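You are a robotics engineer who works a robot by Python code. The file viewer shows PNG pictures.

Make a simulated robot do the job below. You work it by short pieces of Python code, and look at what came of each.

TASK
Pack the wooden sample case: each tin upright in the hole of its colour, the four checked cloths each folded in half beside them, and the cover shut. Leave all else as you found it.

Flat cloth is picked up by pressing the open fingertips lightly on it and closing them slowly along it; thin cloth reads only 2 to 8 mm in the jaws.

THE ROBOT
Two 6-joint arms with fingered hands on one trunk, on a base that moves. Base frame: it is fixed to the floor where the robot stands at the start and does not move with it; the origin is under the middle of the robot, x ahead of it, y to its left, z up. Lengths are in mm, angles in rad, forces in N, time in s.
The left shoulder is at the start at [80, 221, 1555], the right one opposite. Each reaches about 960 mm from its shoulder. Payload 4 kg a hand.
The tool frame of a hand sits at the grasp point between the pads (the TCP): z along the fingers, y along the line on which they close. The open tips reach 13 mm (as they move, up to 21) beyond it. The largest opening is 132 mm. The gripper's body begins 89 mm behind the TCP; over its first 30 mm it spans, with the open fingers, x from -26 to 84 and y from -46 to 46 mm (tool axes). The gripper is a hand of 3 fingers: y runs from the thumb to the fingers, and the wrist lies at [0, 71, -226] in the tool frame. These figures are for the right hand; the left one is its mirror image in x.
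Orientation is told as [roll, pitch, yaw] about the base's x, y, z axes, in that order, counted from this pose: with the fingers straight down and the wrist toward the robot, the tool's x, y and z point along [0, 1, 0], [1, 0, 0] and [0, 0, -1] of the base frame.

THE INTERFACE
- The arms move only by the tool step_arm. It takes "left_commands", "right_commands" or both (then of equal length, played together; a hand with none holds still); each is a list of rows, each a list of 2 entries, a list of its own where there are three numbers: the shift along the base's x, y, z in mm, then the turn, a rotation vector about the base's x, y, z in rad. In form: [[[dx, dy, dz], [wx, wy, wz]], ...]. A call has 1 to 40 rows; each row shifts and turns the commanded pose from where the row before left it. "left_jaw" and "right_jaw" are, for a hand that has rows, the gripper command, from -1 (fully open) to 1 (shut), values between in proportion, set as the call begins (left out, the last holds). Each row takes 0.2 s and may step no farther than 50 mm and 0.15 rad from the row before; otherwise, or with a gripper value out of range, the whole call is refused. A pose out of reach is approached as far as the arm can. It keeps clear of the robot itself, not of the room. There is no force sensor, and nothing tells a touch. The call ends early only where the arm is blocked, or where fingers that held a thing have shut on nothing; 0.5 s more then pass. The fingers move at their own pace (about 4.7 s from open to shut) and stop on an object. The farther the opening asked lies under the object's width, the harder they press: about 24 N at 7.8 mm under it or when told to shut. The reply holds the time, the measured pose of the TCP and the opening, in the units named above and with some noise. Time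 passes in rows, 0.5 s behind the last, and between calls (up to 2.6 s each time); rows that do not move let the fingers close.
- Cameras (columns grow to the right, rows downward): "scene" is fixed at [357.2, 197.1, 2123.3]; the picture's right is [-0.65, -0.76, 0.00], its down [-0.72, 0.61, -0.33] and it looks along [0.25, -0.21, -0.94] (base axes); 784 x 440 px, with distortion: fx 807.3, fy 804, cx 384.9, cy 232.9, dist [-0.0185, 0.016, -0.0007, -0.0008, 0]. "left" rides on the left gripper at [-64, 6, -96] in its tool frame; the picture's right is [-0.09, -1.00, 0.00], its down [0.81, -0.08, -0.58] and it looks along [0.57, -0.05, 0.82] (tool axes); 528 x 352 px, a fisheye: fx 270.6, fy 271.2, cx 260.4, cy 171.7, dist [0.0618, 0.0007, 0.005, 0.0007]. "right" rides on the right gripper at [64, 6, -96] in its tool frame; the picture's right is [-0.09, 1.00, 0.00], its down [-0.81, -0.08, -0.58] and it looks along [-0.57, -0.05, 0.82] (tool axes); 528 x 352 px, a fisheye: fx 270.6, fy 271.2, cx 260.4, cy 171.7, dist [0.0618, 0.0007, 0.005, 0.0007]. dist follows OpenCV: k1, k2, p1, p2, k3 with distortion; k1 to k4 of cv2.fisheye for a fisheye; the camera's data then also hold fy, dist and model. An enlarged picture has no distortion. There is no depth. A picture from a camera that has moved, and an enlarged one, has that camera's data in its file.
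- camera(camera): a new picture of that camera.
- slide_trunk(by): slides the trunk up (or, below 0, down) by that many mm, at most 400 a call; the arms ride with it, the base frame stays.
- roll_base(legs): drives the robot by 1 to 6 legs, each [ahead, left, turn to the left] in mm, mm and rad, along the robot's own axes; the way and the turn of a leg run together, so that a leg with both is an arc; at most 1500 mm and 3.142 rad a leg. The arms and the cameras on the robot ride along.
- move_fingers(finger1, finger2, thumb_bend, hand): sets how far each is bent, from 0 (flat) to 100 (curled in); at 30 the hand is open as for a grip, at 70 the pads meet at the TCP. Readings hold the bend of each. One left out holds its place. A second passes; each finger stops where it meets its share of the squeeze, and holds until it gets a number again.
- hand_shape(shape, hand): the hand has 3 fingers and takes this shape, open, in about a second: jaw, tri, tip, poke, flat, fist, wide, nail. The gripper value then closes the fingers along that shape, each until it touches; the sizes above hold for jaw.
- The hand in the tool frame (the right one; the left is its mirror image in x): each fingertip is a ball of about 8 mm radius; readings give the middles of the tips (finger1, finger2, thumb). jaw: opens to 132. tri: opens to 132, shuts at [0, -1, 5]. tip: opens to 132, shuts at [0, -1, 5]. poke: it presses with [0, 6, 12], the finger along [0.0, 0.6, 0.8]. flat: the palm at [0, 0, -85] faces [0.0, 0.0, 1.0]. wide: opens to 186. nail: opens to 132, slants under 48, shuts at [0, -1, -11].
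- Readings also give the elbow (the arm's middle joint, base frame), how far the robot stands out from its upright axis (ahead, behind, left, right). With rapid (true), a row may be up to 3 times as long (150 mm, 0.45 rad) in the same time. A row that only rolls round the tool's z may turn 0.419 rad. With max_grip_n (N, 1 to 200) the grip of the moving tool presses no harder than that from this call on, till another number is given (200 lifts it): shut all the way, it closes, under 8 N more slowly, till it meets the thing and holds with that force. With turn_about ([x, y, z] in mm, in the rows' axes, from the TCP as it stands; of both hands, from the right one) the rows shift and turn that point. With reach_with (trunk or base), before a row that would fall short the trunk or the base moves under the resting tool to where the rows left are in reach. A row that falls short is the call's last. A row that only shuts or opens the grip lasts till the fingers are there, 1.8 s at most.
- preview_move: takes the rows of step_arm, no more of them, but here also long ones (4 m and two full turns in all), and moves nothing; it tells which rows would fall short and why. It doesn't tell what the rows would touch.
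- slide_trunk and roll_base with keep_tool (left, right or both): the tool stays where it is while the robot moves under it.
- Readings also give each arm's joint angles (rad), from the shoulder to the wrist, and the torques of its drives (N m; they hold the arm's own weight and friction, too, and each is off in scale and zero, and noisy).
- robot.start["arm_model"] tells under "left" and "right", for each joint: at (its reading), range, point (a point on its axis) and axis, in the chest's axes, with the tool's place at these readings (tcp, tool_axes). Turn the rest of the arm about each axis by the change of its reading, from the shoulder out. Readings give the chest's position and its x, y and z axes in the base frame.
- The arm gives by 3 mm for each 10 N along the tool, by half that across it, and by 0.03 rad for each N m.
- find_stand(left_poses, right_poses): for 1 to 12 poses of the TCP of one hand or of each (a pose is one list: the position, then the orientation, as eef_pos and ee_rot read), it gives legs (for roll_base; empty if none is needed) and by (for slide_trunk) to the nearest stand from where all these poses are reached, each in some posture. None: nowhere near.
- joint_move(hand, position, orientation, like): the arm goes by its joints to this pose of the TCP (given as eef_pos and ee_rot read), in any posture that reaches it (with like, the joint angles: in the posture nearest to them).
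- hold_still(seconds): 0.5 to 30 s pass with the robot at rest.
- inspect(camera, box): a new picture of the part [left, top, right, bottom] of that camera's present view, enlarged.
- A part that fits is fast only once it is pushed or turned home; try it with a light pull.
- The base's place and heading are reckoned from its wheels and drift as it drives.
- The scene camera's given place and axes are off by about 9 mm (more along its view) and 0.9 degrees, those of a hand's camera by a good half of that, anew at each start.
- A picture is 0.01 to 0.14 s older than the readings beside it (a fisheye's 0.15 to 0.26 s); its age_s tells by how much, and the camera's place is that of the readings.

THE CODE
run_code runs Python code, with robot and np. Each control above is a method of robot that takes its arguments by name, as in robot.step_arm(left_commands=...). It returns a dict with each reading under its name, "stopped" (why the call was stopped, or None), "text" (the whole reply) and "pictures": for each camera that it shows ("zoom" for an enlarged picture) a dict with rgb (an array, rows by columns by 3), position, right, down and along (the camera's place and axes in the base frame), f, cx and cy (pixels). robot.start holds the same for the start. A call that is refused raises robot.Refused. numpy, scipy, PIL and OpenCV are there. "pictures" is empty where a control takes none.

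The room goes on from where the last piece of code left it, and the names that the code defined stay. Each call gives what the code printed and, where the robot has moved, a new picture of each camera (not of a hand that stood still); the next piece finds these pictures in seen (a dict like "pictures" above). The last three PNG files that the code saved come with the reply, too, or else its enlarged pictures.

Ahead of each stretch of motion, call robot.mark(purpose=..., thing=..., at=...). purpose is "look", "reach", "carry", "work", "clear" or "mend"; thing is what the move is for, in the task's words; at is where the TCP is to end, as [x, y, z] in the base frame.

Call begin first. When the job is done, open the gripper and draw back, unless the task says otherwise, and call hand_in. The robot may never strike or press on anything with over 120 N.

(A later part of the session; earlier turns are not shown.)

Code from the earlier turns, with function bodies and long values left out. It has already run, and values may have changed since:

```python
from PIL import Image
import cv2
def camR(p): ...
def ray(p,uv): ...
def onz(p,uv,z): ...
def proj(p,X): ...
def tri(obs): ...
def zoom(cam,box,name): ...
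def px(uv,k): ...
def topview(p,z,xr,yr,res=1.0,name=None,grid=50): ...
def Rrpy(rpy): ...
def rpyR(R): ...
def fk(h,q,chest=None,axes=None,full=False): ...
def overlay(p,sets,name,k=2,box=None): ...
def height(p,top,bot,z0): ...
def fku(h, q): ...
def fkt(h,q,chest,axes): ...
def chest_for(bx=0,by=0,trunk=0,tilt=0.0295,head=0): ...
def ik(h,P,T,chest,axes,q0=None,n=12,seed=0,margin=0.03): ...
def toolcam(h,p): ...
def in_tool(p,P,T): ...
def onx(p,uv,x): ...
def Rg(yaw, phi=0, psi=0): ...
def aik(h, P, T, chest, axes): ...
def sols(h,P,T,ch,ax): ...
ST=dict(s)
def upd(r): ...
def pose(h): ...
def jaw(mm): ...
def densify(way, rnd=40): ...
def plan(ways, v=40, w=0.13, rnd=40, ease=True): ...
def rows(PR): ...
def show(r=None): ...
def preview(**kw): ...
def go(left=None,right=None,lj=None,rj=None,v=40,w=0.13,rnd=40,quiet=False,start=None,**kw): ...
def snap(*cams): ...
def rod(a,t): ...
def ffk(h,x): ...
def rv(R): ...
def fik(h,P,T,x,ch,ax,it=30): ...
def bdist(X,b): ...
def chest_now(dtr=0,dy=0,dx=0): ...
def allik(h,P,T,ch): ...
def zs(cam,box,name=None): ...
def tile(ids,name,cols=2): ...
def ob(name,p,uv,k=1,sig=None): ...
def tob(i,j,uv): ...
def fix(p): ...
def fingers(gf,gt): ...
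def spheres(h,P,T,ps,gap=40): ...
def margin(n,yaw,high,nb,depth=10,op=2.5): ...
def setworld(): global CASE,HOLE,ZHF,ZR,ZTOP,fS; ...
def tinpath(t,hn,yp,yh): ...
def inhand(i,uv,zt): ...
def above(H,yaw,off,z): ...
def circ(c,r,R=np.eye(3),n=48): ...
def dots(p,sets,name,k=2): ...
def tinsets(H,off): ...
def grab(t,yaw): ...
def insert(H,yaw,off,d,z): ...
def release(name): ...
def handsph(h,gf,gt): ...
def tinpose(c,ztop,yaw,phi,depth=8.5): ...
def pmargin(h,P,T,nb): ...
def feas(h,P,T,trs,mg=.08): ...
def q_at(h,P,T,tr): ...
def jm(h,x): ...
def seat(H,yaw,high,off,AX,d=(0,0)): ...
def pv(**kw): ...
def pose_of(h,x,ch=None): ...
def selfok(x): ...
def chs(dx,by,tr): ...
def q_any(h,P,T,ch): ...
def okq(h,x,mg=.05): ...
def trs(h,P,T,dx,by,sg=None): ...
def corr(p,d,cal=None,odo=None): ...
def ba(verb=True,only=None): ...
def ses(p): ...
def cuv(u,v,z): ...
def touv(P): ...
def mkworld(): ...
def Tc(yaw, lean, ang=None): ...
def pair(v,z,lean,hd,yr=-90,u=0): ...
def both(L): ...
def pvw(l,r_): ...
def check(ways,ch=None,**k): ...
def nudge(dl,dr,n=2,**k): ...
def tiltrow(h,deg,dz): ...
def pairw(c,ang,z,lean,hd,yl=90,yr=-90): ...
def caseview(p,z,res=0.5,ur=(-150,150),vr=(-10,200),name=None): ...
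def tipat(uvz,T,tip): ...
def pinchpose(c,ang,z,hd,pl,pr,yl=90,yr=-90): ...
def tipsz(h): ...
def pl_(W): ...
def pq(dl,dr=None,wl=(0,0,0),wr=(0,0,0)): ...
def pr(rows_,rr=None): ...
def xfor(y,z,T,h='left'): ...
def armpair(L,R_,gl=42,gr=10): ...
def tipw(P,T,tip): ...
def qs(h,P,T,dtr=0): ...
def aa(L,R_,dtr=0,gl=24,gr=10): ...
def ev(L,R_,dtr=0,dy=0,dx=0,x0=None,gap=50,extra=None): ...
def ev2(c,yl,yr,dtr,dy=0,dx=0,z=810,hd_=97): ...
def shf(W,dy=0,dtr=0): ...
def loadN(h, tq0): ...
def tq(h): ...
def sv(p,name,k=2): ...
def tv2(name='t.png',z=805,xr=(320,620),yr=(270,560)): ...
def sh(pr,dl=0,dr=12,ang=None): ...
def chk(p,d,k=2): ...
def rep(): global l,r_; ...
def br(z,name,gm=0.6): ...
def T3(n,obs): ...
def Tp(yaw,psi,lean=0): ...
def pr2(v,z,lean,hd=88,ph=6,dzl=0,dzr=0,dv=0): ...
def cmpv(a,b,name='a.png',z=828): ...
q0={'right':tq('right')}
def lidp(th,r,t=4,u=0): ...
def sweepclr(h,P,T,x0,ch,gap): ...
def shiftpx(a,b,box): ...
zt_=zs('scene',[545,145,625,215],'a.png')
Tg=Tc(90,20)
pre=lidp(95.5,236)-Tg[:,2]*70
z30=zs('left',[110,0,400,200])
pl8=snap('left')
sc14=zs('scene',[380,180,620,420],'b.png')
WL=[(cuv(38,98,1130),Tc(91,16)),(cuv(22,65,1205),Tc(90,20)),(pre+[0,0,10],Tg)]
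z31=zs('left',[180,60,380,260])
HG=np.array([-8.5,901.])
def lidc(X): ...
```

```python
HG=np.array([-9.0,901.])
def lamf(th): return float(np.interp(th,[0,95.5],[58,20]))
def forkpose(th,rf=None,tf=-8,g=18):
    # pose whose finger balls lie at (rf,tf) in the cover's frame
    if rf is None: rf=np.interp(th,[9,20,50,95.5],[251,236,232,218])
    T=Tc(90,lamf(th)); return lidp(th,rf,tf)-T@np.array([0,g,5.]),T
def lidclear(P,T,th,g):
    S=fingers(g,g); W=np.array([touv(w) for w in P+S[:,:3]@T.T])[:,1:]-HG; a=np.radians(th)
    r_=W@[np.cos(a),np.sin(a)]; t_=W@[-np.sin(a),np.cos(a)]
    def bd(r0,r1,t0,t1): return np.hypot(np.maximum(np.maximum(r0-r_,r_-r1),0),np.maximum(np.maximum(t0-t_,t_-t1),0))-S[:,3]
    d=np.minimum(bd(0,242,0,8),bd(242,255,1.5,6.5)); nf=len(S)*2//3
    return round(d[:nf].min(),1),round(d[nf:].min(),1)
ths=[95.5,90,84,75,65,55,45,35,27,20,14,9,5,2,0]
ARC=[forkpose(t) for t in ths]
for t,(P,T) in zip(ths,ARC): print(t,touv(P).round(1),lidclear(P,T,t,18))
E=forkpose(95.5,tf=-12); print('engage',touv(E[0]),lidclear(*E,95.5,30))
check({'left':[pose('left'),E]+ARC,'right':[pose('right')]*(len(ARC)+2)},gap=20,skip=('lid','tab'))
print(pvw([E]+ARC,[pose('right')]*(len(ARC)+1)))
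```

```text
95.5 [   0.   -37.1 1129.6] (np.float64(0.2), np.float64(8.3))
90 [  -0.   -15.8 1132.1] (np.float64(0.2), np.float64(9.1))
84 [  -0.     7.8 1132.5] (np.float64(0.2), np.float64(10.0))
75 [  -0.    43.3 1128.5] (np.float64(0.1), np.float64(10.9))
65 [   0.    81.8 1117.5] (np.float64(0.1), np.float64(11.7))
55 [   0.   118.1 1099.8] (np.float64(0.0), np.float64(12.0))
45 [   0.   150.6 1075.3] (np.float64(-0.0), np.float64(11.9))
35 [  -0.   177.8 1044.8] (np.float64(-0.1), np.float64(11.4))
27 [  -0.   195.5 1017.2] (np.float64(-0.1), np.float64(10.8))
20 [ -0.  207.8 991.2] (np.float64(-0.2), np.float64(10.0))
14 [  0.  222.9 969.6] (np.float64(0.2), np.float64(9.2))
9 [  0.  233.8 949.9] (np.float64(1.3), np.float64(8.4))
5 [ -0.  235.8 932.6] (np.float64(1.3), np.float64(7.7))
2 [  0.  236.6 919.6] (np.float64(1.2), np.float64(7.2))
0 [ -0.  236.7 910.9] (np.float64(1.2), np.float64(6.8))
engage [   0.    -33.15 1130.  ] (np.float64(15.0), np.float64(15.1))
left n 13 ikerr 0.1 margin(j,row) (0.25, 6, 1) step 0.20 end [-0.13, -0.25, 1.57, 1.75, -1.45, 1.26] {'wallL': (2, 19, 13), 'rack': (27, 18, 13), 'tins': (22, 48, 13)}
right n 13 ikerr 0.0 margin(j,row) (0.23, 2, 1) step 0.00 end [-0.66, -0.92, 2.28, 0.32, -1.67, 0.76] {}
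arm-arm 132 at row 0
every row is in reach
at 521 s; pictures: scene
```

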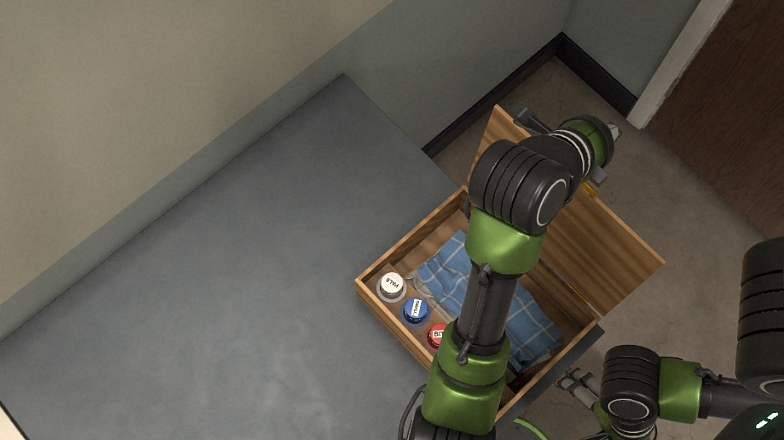

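```python
r=go(left=[(cuv(0,-27,1172),E[1]),E],lj=34,v=22,rnd=15)
q0['left']=tq('left')
z32=zs('left',[180,60,380,260]); br(z32,'a.png',0.7)
if not r['stopped']:
    robot.mark(purpose='work',thing='cover (swing it shut)',at=ARC[-1][0].round().tolist())
    r=go(left=[ARC[1],ARC[2]],lj=20,v=10,rnd=5)
    print(loadN('left',q0['left']),ST['left_bend'],ST['left_fingertips'])
z33=zs('left',[180,60,380,260]); br(z33,'b.png',0.7)
sc15=zs('scene',[380,180,620,420])
for n,c,zz in (('FL',(128,187),900),('NR',(573,257),900)):
    d,mx=shiftpx(sc14,sc15,(c[0]-18,c[1]-18,c[0]+18,c[1]+18)); print(n,d,mx)
```

```text
left [497.7, -257.4, 1129.8] [-0.005, 0.349, 1.614] gap 34.2 q [-0.98, 0.39, 0.0, 1.85, 0.48, -1.3, 2.68] tq [1.0, 16.7, -1.7, 5.9, 0.7, 0.6, -0.2]
right [245.7, -129.5, 869.2] [0.019, -0.225, -0.11] gap 120.0 q [-0.66, -0.92, 0.0, 2.28, 0.32, -1.67, 0.75] tq [-2.9, -5.1, 0.2, 6.2, 0.0, 0.0, 0.0]
chest [151.5, 52.0, 1475.8] lean [0.0274, -0.0012] base [110.4, 52.9, 0.012] t 522.7
 err left [-0.2 -0.4 -0.2] [0.0, -0.005, 0.003] rows 5
zoom 533 left [180, 60, 380, 260] (528, 528, 3) 649.9
left [496.4, -215.3, 1133.2] [0.0, 0.428, 1.613] gap 20.5 q [-0.91, 0.28, 0.0, 2.0, 0.58, -1.28, 2.63] tq [0.0, 15.2, -1.8, 4.6, 0.6, 0.8, -0.0]
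right [245.6, -129.4, 869.2] [0.019, -0.225, -0.11] gap 120.0 q [-0.66, -0.92, 0.0, 2.27, 0.32, -1.67, 0.75] tq [-2.1, -6.1, 0.7, 7.3, -0.0, 0.2, 0.1]
chest [151.5, 52.3, 1475.8] lean [0.0274, -0.001] base [110.4, 52.9, 0.012] t 524.9
 err left [0.2 0.7 0.7] [0.001, 0.0, 0.001] rows 6
[0.6 2.4 3.3] [64.0, 64.0, 64.0] [[-11.9, 18.8, 5.7], [12.4, 18.0, 5.4], [0.1, -19.1, 4.1]]
zoom 534 left [180, 60, 380, 260] (528, 528, 3) 649.9
zoom 535 scene [380, 180, 620, 420] (443, 784, 3) 1480.6
FL [0. 0.] 1.0
NR [0. 0.] 0.97
at 525 s; pictures: scene, left, a.png, b.png
```

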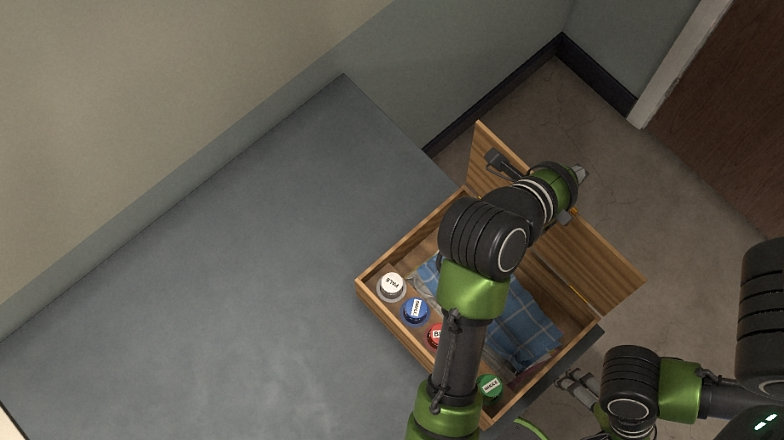

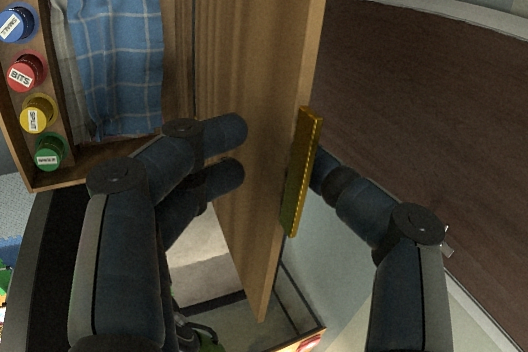

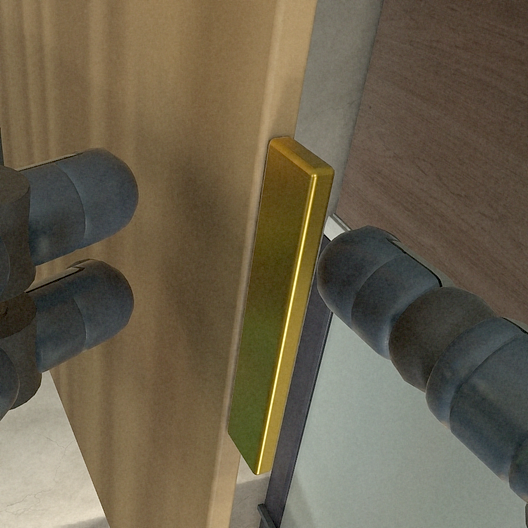

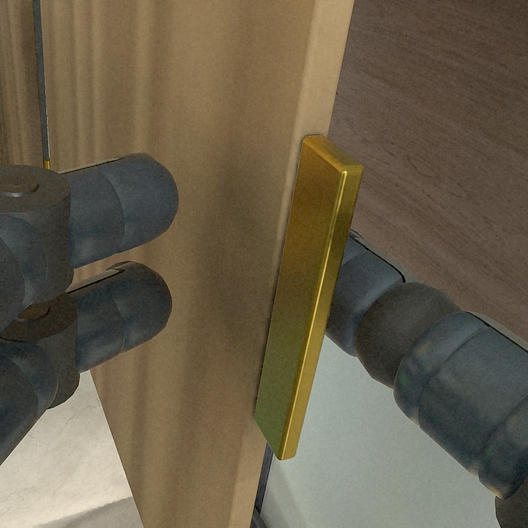

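```python
for n,a,b in [('near top in',(258,474),(235,241)),('far top in',(316,170),(261,24)),('near base',(229,431),(219,226)),('far base',(270,139),(238,15))]:
    X,e=tri([(fix(z32),a),(fix(z31),b)]); print(n,lidc(X),e)
W=ARC[3:11]
print(pvw(W,[pose('right')]*len(W)))
r=go(left=W,v=22,rnd=5)
print(loadN('left',q0['left']),ST['left_bend'],ST['left_fingertips'])
z34=zs('left',[160,40,400,280]); br(z34,'a.png',0.7)
sc16=zs('scene',[380,180,620,420],'b.png')
```

```text
near top in (array([ -32.3,  -36.6, 1150.3]), np.float64(250.8), np.float64(96.3)) [1.6, 1.6]
far top in (array([  25.8,  -39.8, 1143. ]), np.float64(243.9), np.float64(97.3)) [1.3, 1.3]
near base (array([ -34.7,  -36.7, 1136.8]), np.float64(237.4), np.float64(96.7)) [1.8, 1.8]
far base (array([  24.7,  -39.5, 1128.3]), np.float64(229.3), np.float64(97.6)) [1.4, 1.4]
every row is in reach
left [486.4, -1.8, 968.9] [-0.002, 0.916, 1.609] gap 19.4 q [-0.22, -0.3, 0.0, 1.84, 1.62, -1.32, 1.5] tq [0.5, 5.3, -1.2, 5.4, 1.6, -0.0, -0.1]
right [245.6, -128.7, 869.3] [0.017, -0.225, -0.11] gap 120.0 q [-0.65, -0.92, 0.0, 2.27, 0.32, -1.67, 0.74] tq [-2.5, -5.4, -0.1, 7.7, -0.1, 0.2, 0.1]
chest [150.8, 53.6, 1475.9] lean [0.027, -0.0001] base [110.4, 52.9, 0.012] t 529.1
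 err left [-0.9 -0.6 -0.7] [-0.001, -0.001, -0.002] rows 14
[ 18.6 -18.8  -4.2] [64.0, 63.0, 64.0] [[-12.2, 17.7, 5.9], [12.1, 19.8, 6.1], [0.1, -19.1, 4.1]]
zoom 536 left [160, 40, 400, 280] (528, 528, 3) 519.9
zoom 537 scene [380, 180, 620, 420] (443, 784, 3) 1480.6
at 529 s; pictures: scene, left, a.png, b.png
```

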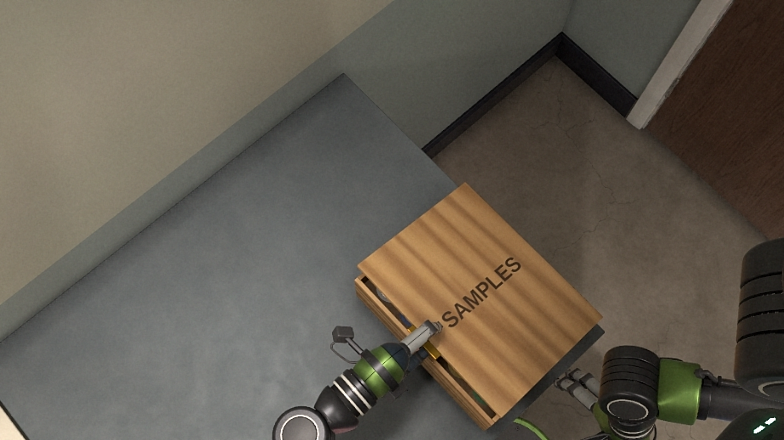

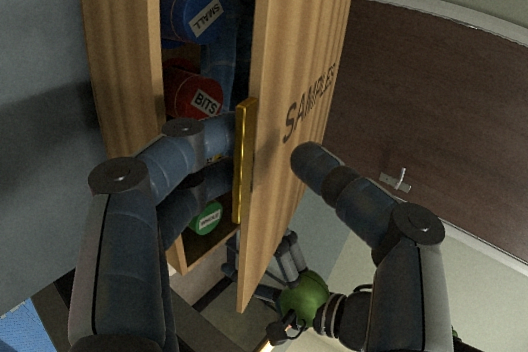

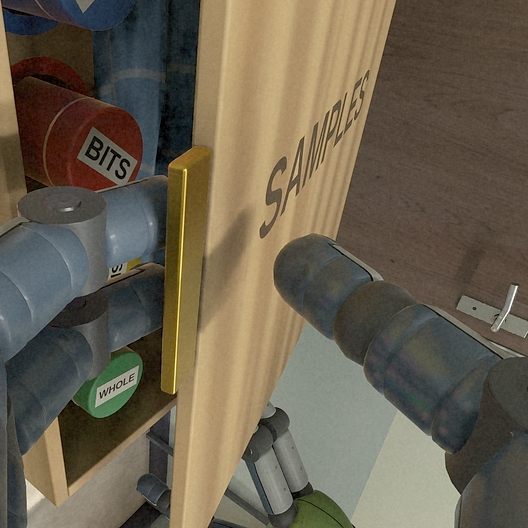

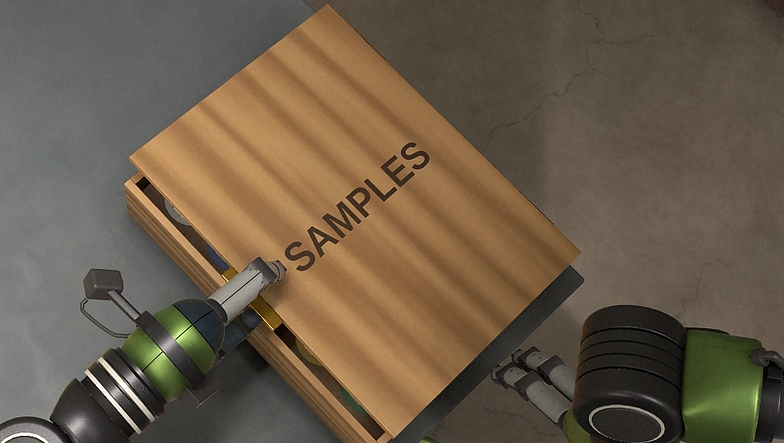

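```python
def ovl(p,segs,name,g=0.7):
    im=np.clip(255*(p['rgb']/255.)**g,0,255).astype(np.uint8).copy(); k=2 if im.shape[1]<600 else 1
    im=cv2.resize(im,None,fx=k,fy=k,interpolation=cv2.INTER_CUBIC)
    for a,b,c in segs:
        uv=proj(fix(p),np.linspace(a,b,20))*k+(k-1)/2
        cv2.polylines(im,[uv.round().astype(np.int32)],False,c,1)
    Image.fromarray(im).save(name)
def model(th):
    S=[]
    for v in (232.5,225.5): S.append((cuv(-152.5,v,900.5),cuv(152.5,v,900.5),(0,255,0)))
    S.append((cuv(-152.5,232.5,900.5),cuv(-152.5,-7,900.5),(0,255,0)))
    for t in (0,8): S.append((lidp(th,241.5,t,-152.5),lidp(th,241.5,t,152.5),(255,0,0)))
    for t in (1.5,6.5):
        S+= [(lidp(th,254,t,-30),lidp(th,254,t,30),(0,255,255)),(lidp(th,254,t,-30),lidp(th,241.5,t,-30),(0,255,255)),(lidp(th,254,t,30),lidp(th,241.5,t,30),(0,255,255))]
    return S
ovl(z34,model(14),'a.png'); ovl(sc16,model(14),'b.png')
P,T=pose('left'); print([lidc(P+T@f) for f in np.array(ST['left_fingertips'])])
```

```text
[(array([ 11.3, 228.3, 951.3]), np.float64(242.6), np.float64(12.0)), (array([-13. , 229.5, 949.5]), np.float64(243.4), np.float64(11.5)), (array([ -1.1, 207.4, 981.6]), np.float64(230.9), np.float64(20.4))]
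at 529 s; pictures: a.png, b.png
```

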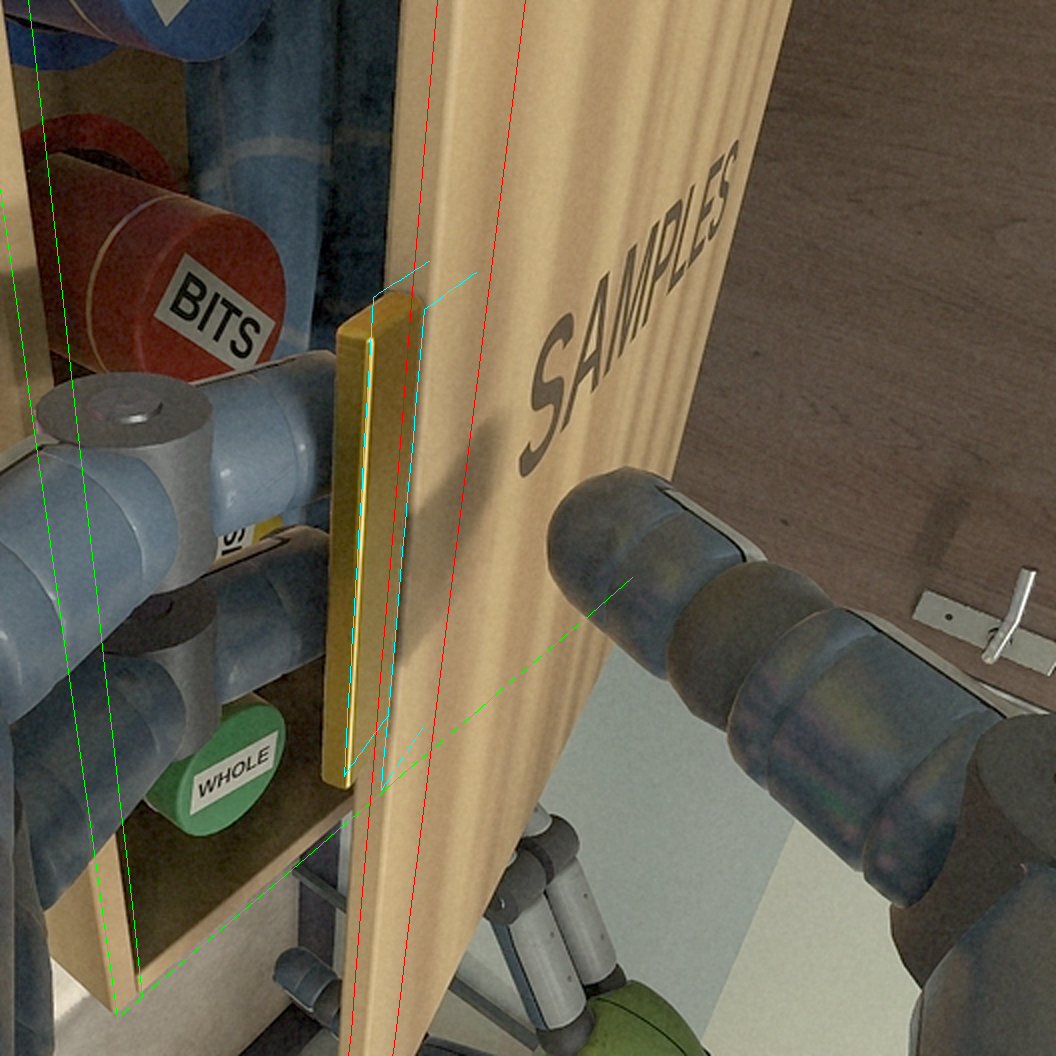

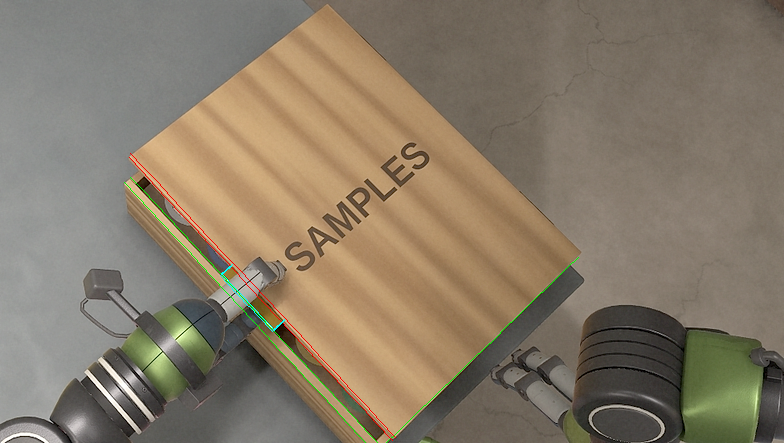

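```python
W=[forkpose(10,251),forkpose(6,253),forkpose(2,253),forkpose(-0.7,253)]
print([touv(w[0]).round(1) for w in W]); print(pvw(W,[pose('right')]*len(W)))
r=go(left=W,v=7,rnd=3)
q0['left']=tq('left'); print(ST['left_bend'],ST['left_fingertips'])
z35=zs('left',[160,40,400,280]); br(z35,'a.png',0.7)
sc17=zs('scene',[380,180,620,420],'b.png')
z36=zs('right',[330,0,528,230]); br(z36,'c.png',0.7)
```

```text
[array([  0. , 233. , 954.2]), array([ -0. , 237.4, 937.2]), array([  0. , 238.6, 919.7]), array([ -0. , 238.6, 907.8])]
every row is in reach
left [487.4, 13.9, 908.0] [0.004, 1.009, 1.613] gap 19.5 q [-0.13, -0.25, 0.0, 1.55, 1.75, -1.45, 1.26] tq [1.3, 5.5, -1.5, 5.3, 1.3, -0.3, -0.1]
right [245.5, -128.8, 869.3] [0.017, -0.225, -0.11] gap 120.0 q [-0.65, -0.92, 0.0, 2.27, 0.32, -1.67, 0.74] tq [-1.9, -6.2, 0.1, 7.1, -0.1, 0.1, 0.1]
chest [150.9, 53.5, 1475.9] lean [0.027, -0.0002] base [110.4, 52.9, 0.012] t 531.7
 err left [ 0.8 -0.7  0.2] [0.003, 0.002, -0.003] rows 11
[64.0, 64.0, 64.0] [[-12.0, 18.5, 5.2], [12.3, 18.0, 5.8], [0.1, -19.1, 4.1]]
zoom 538 left [160, 40, 400, 280] (528, 528, 3) 519.9
zoom 539 scene [380, 180, 620, 420] (443, 784, 3) 1480.6
zoom 540 right [330, 0, 528, 230] (528, 528, 3) 398.0
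at 532 s; pictures: scene, left, a.png, b.png, c.png
```

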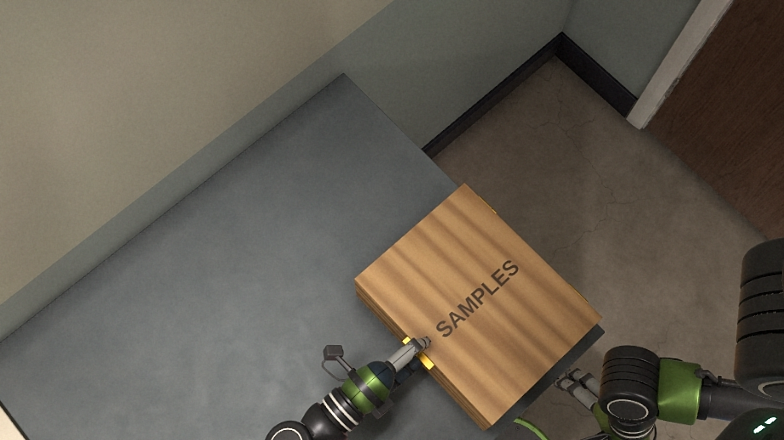

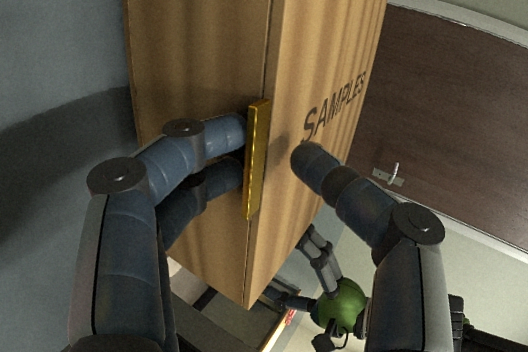

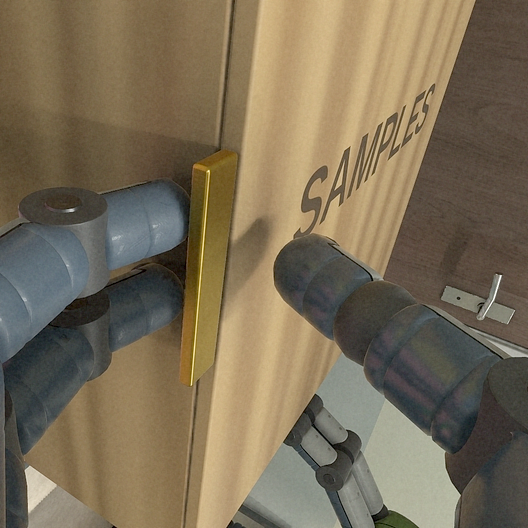

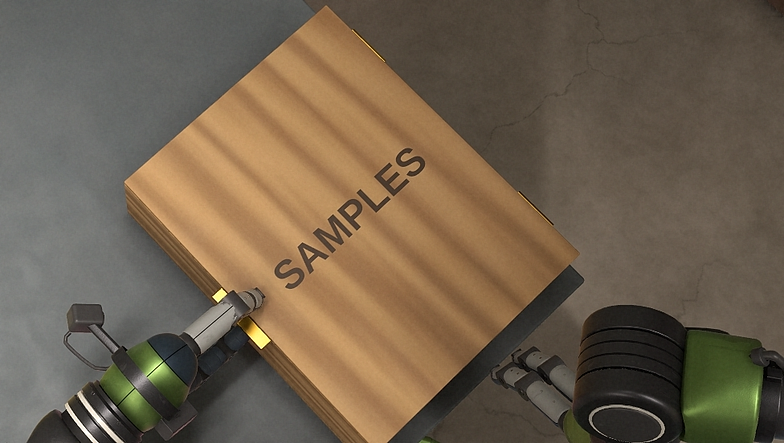

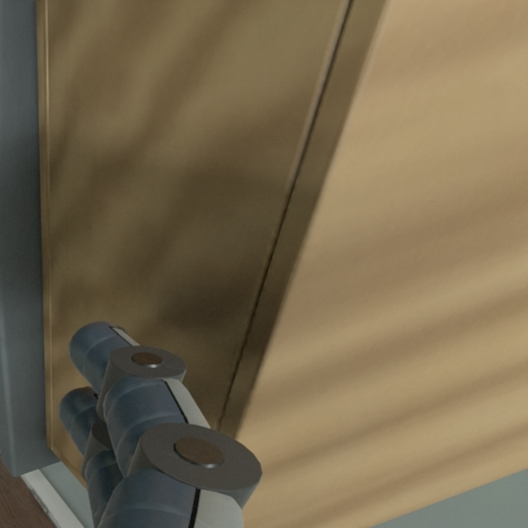

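```python
r=upd(robot.step_arm(left_commands=[[[0,0.7,-3.5],[0,0,0]],[[0,0.3,-3.2],[0,0,0]]])); show(r)
print(loadN('left',q0['left']),tipsz('left'),ST['left_bend'],ST['left_fingertips'])
z37=zs('left',[160,40,400,280]); br(z37,'a.png',0.7)
z38=zs('right',[330,0,528,230]); br(z38,'b.png',0.7)
```

```text
left [487.0, 15.1, 901.0] [0.004, 1.009, 1.613] gap 19.0 q [-0.13, -0.24, 0.0, 1.53, 1.75, -1.46, 1.24] tq [1.5, 5.6, -1.6, 4.5, 1.2, -0.4, -0.1]
right [245.6, -128.7, 869.3] [0.017, -0.225, -0.11] gap 120.0 q [-0.65, -0.92, 0.0, 2.27, 0.32, -1.67, 0.74] tq [-2.1, -5.5, -0.7, 6.7, -0.1, 0.2, 0.2]
chest [150.9, 53.5, 1475.9] lean [0.027, -0.0002] base [110.4, 52.9, 0.012] t 532.5
[-0.5  0.4  1.4] [882.8 882.7 915. ] [64.0, 64.0, 64.0] [[-12.2, 17.6, 6.1], [12.3, 18.0, 5.8], [0.1, -19.1, 4.1]]
zoom 541 left [160, 40, 400, 280] (528, 528, 3) 519.9
zoom 542 right [330, 0, 528, 230] (528, 528, 3) 398.0
at 532 s; pictures: scene, left, a.png, b.png
```

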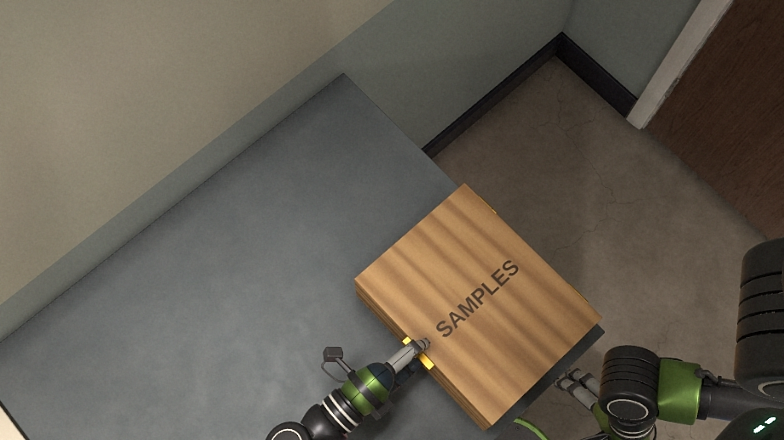

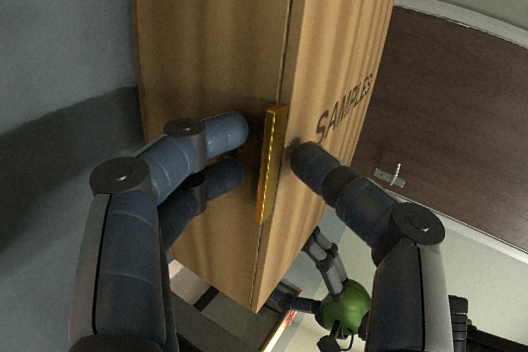

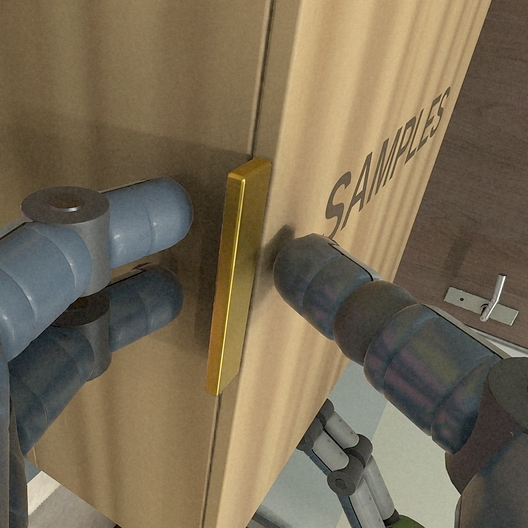

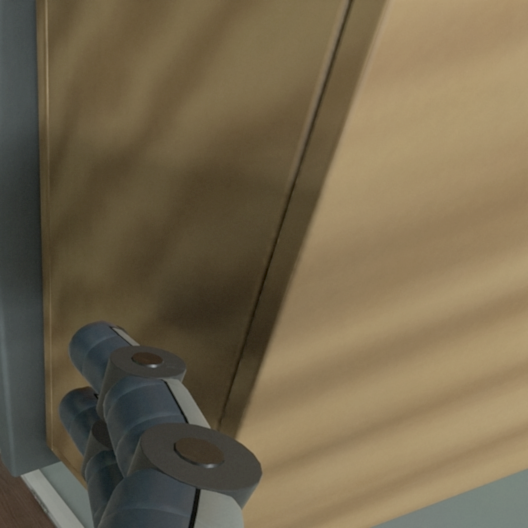

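```python
P,T=pose('left')
W=[(cuv(0,266,917),T),(cuv(0,360,965),Tc(90,48))]
check({'left':[pose('left')]+W},gap=60,skip=('lid','tab')); print(pvw(W,[pose('right')]*2))
robot.mark(purpose='clear',thing='cover',at=(W[-1][0]+[0,0,108]).round().tolist())
r=go(left=W,lj=120,v=20,rnd=10)
if not r['stopped']:
    r=upd(robot.slide_trunk(by=108)); show(r)
sc18=zs('scene',[380,180,620,420],'a.png')
z39=zs('left',[220,0,440,240]); br(z39,'b.png',0.7)
```

```text
left n 5 ikerr 0.0 margin(j,row) (0.19, 5, 5) step 0.11 end [0.28, -0.3, 1.89, 1.54, -1.82, 1.55] {'wallL': (15, 19, 0), 'rack': (22, 19, 0), 'tins': (26, 48, 0)}
every row is in reach
left [481.4, 135.9, 965.1] [0.0, 0.836, 1.615] gap 118.8 q [0.28, -0.3, 0.0, 1.89, 1.54, -1.81, 1.55] tq [1.0, 4.4, -1.5, 5.5, 1.4, -0.0, -0.1]
right [245.5, -128.7, 869.3] [0.017, -0.225, -0.11] gap 120.0 q [-0.65, -0.92, 0.0, 2.27, 0.32, -1.67, 0.74] tq [-2.1, -5.4, -0.6, 7.2, -0.0, 0.1, 0.2]
chest [150.8, 53.6, 1475.9] lean [0.0269, -0.0001] base [110.4, 52.9, 0.012] t 535.2
 err left [-0.2  0.   0.1] [0.002, 0.0, 0.003] rows 8
left [481.9, 135.7, 1072.7] [0.002, 0.838, 1.616] gap 118.8 q [0.28, -0.31, 0.0, 1.89, 1.54, -1.82, 1.54] tq [0.7, 4.6, -1.3, 5.5, 1.3, 0.0, -0.1]
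right [245.8, -129.4, 976.3] [0.017, -0.223, -0.11] gap 120.0 q [-0.67, -0.92, 0.0, 2.27, 0.33, -1.66, 0.76] tq [-1.9, -5.5, 0.8, 6.4, -0.1, 0.2, 0.2]
chest [153.7, 53.6, 1583.5] lean [0.0269, -0.0001] base [110.4, 52.9, 0.012] t 537.0
zoom 543 scene [380, 180, 620, 420] (443, 784, 3) 1480.6
zoom 544 left [220, 0, 440, 240] (528, 528, 3) 473.0
at 537 s; pictures: scene, right, left, a.png, b.png
```

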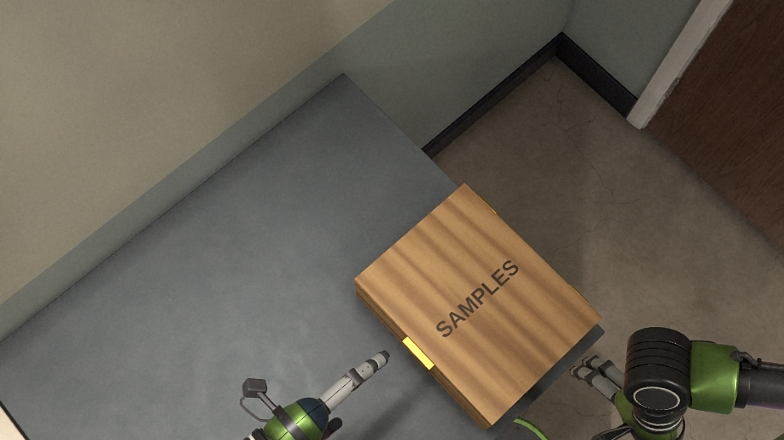

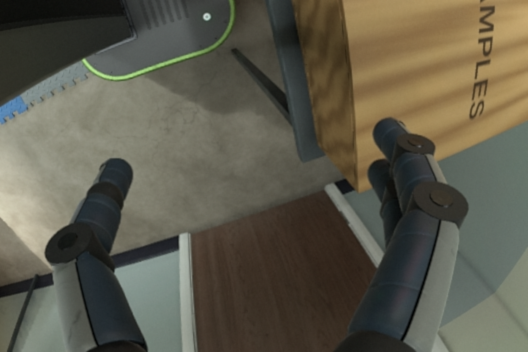

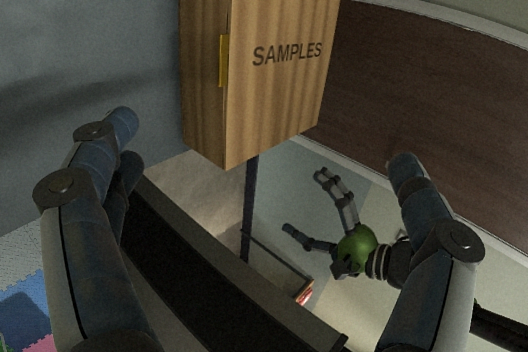

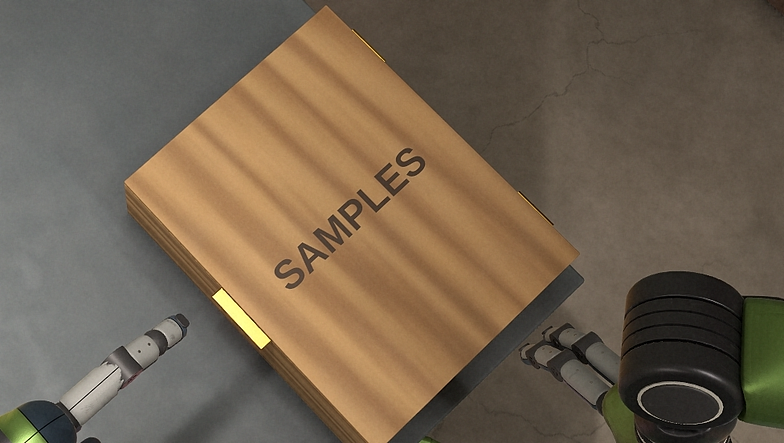

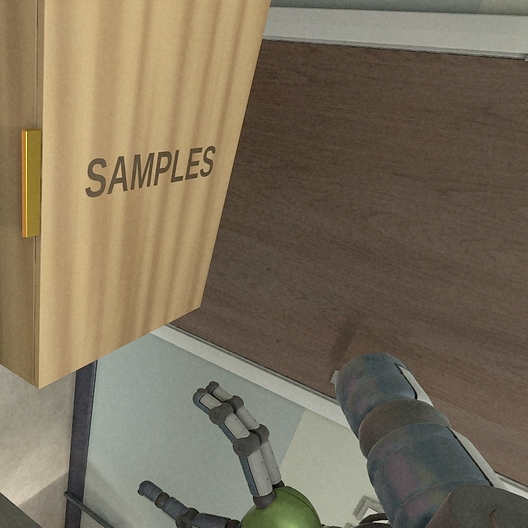

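Request:
hand_in()

```text
Handed in.
```

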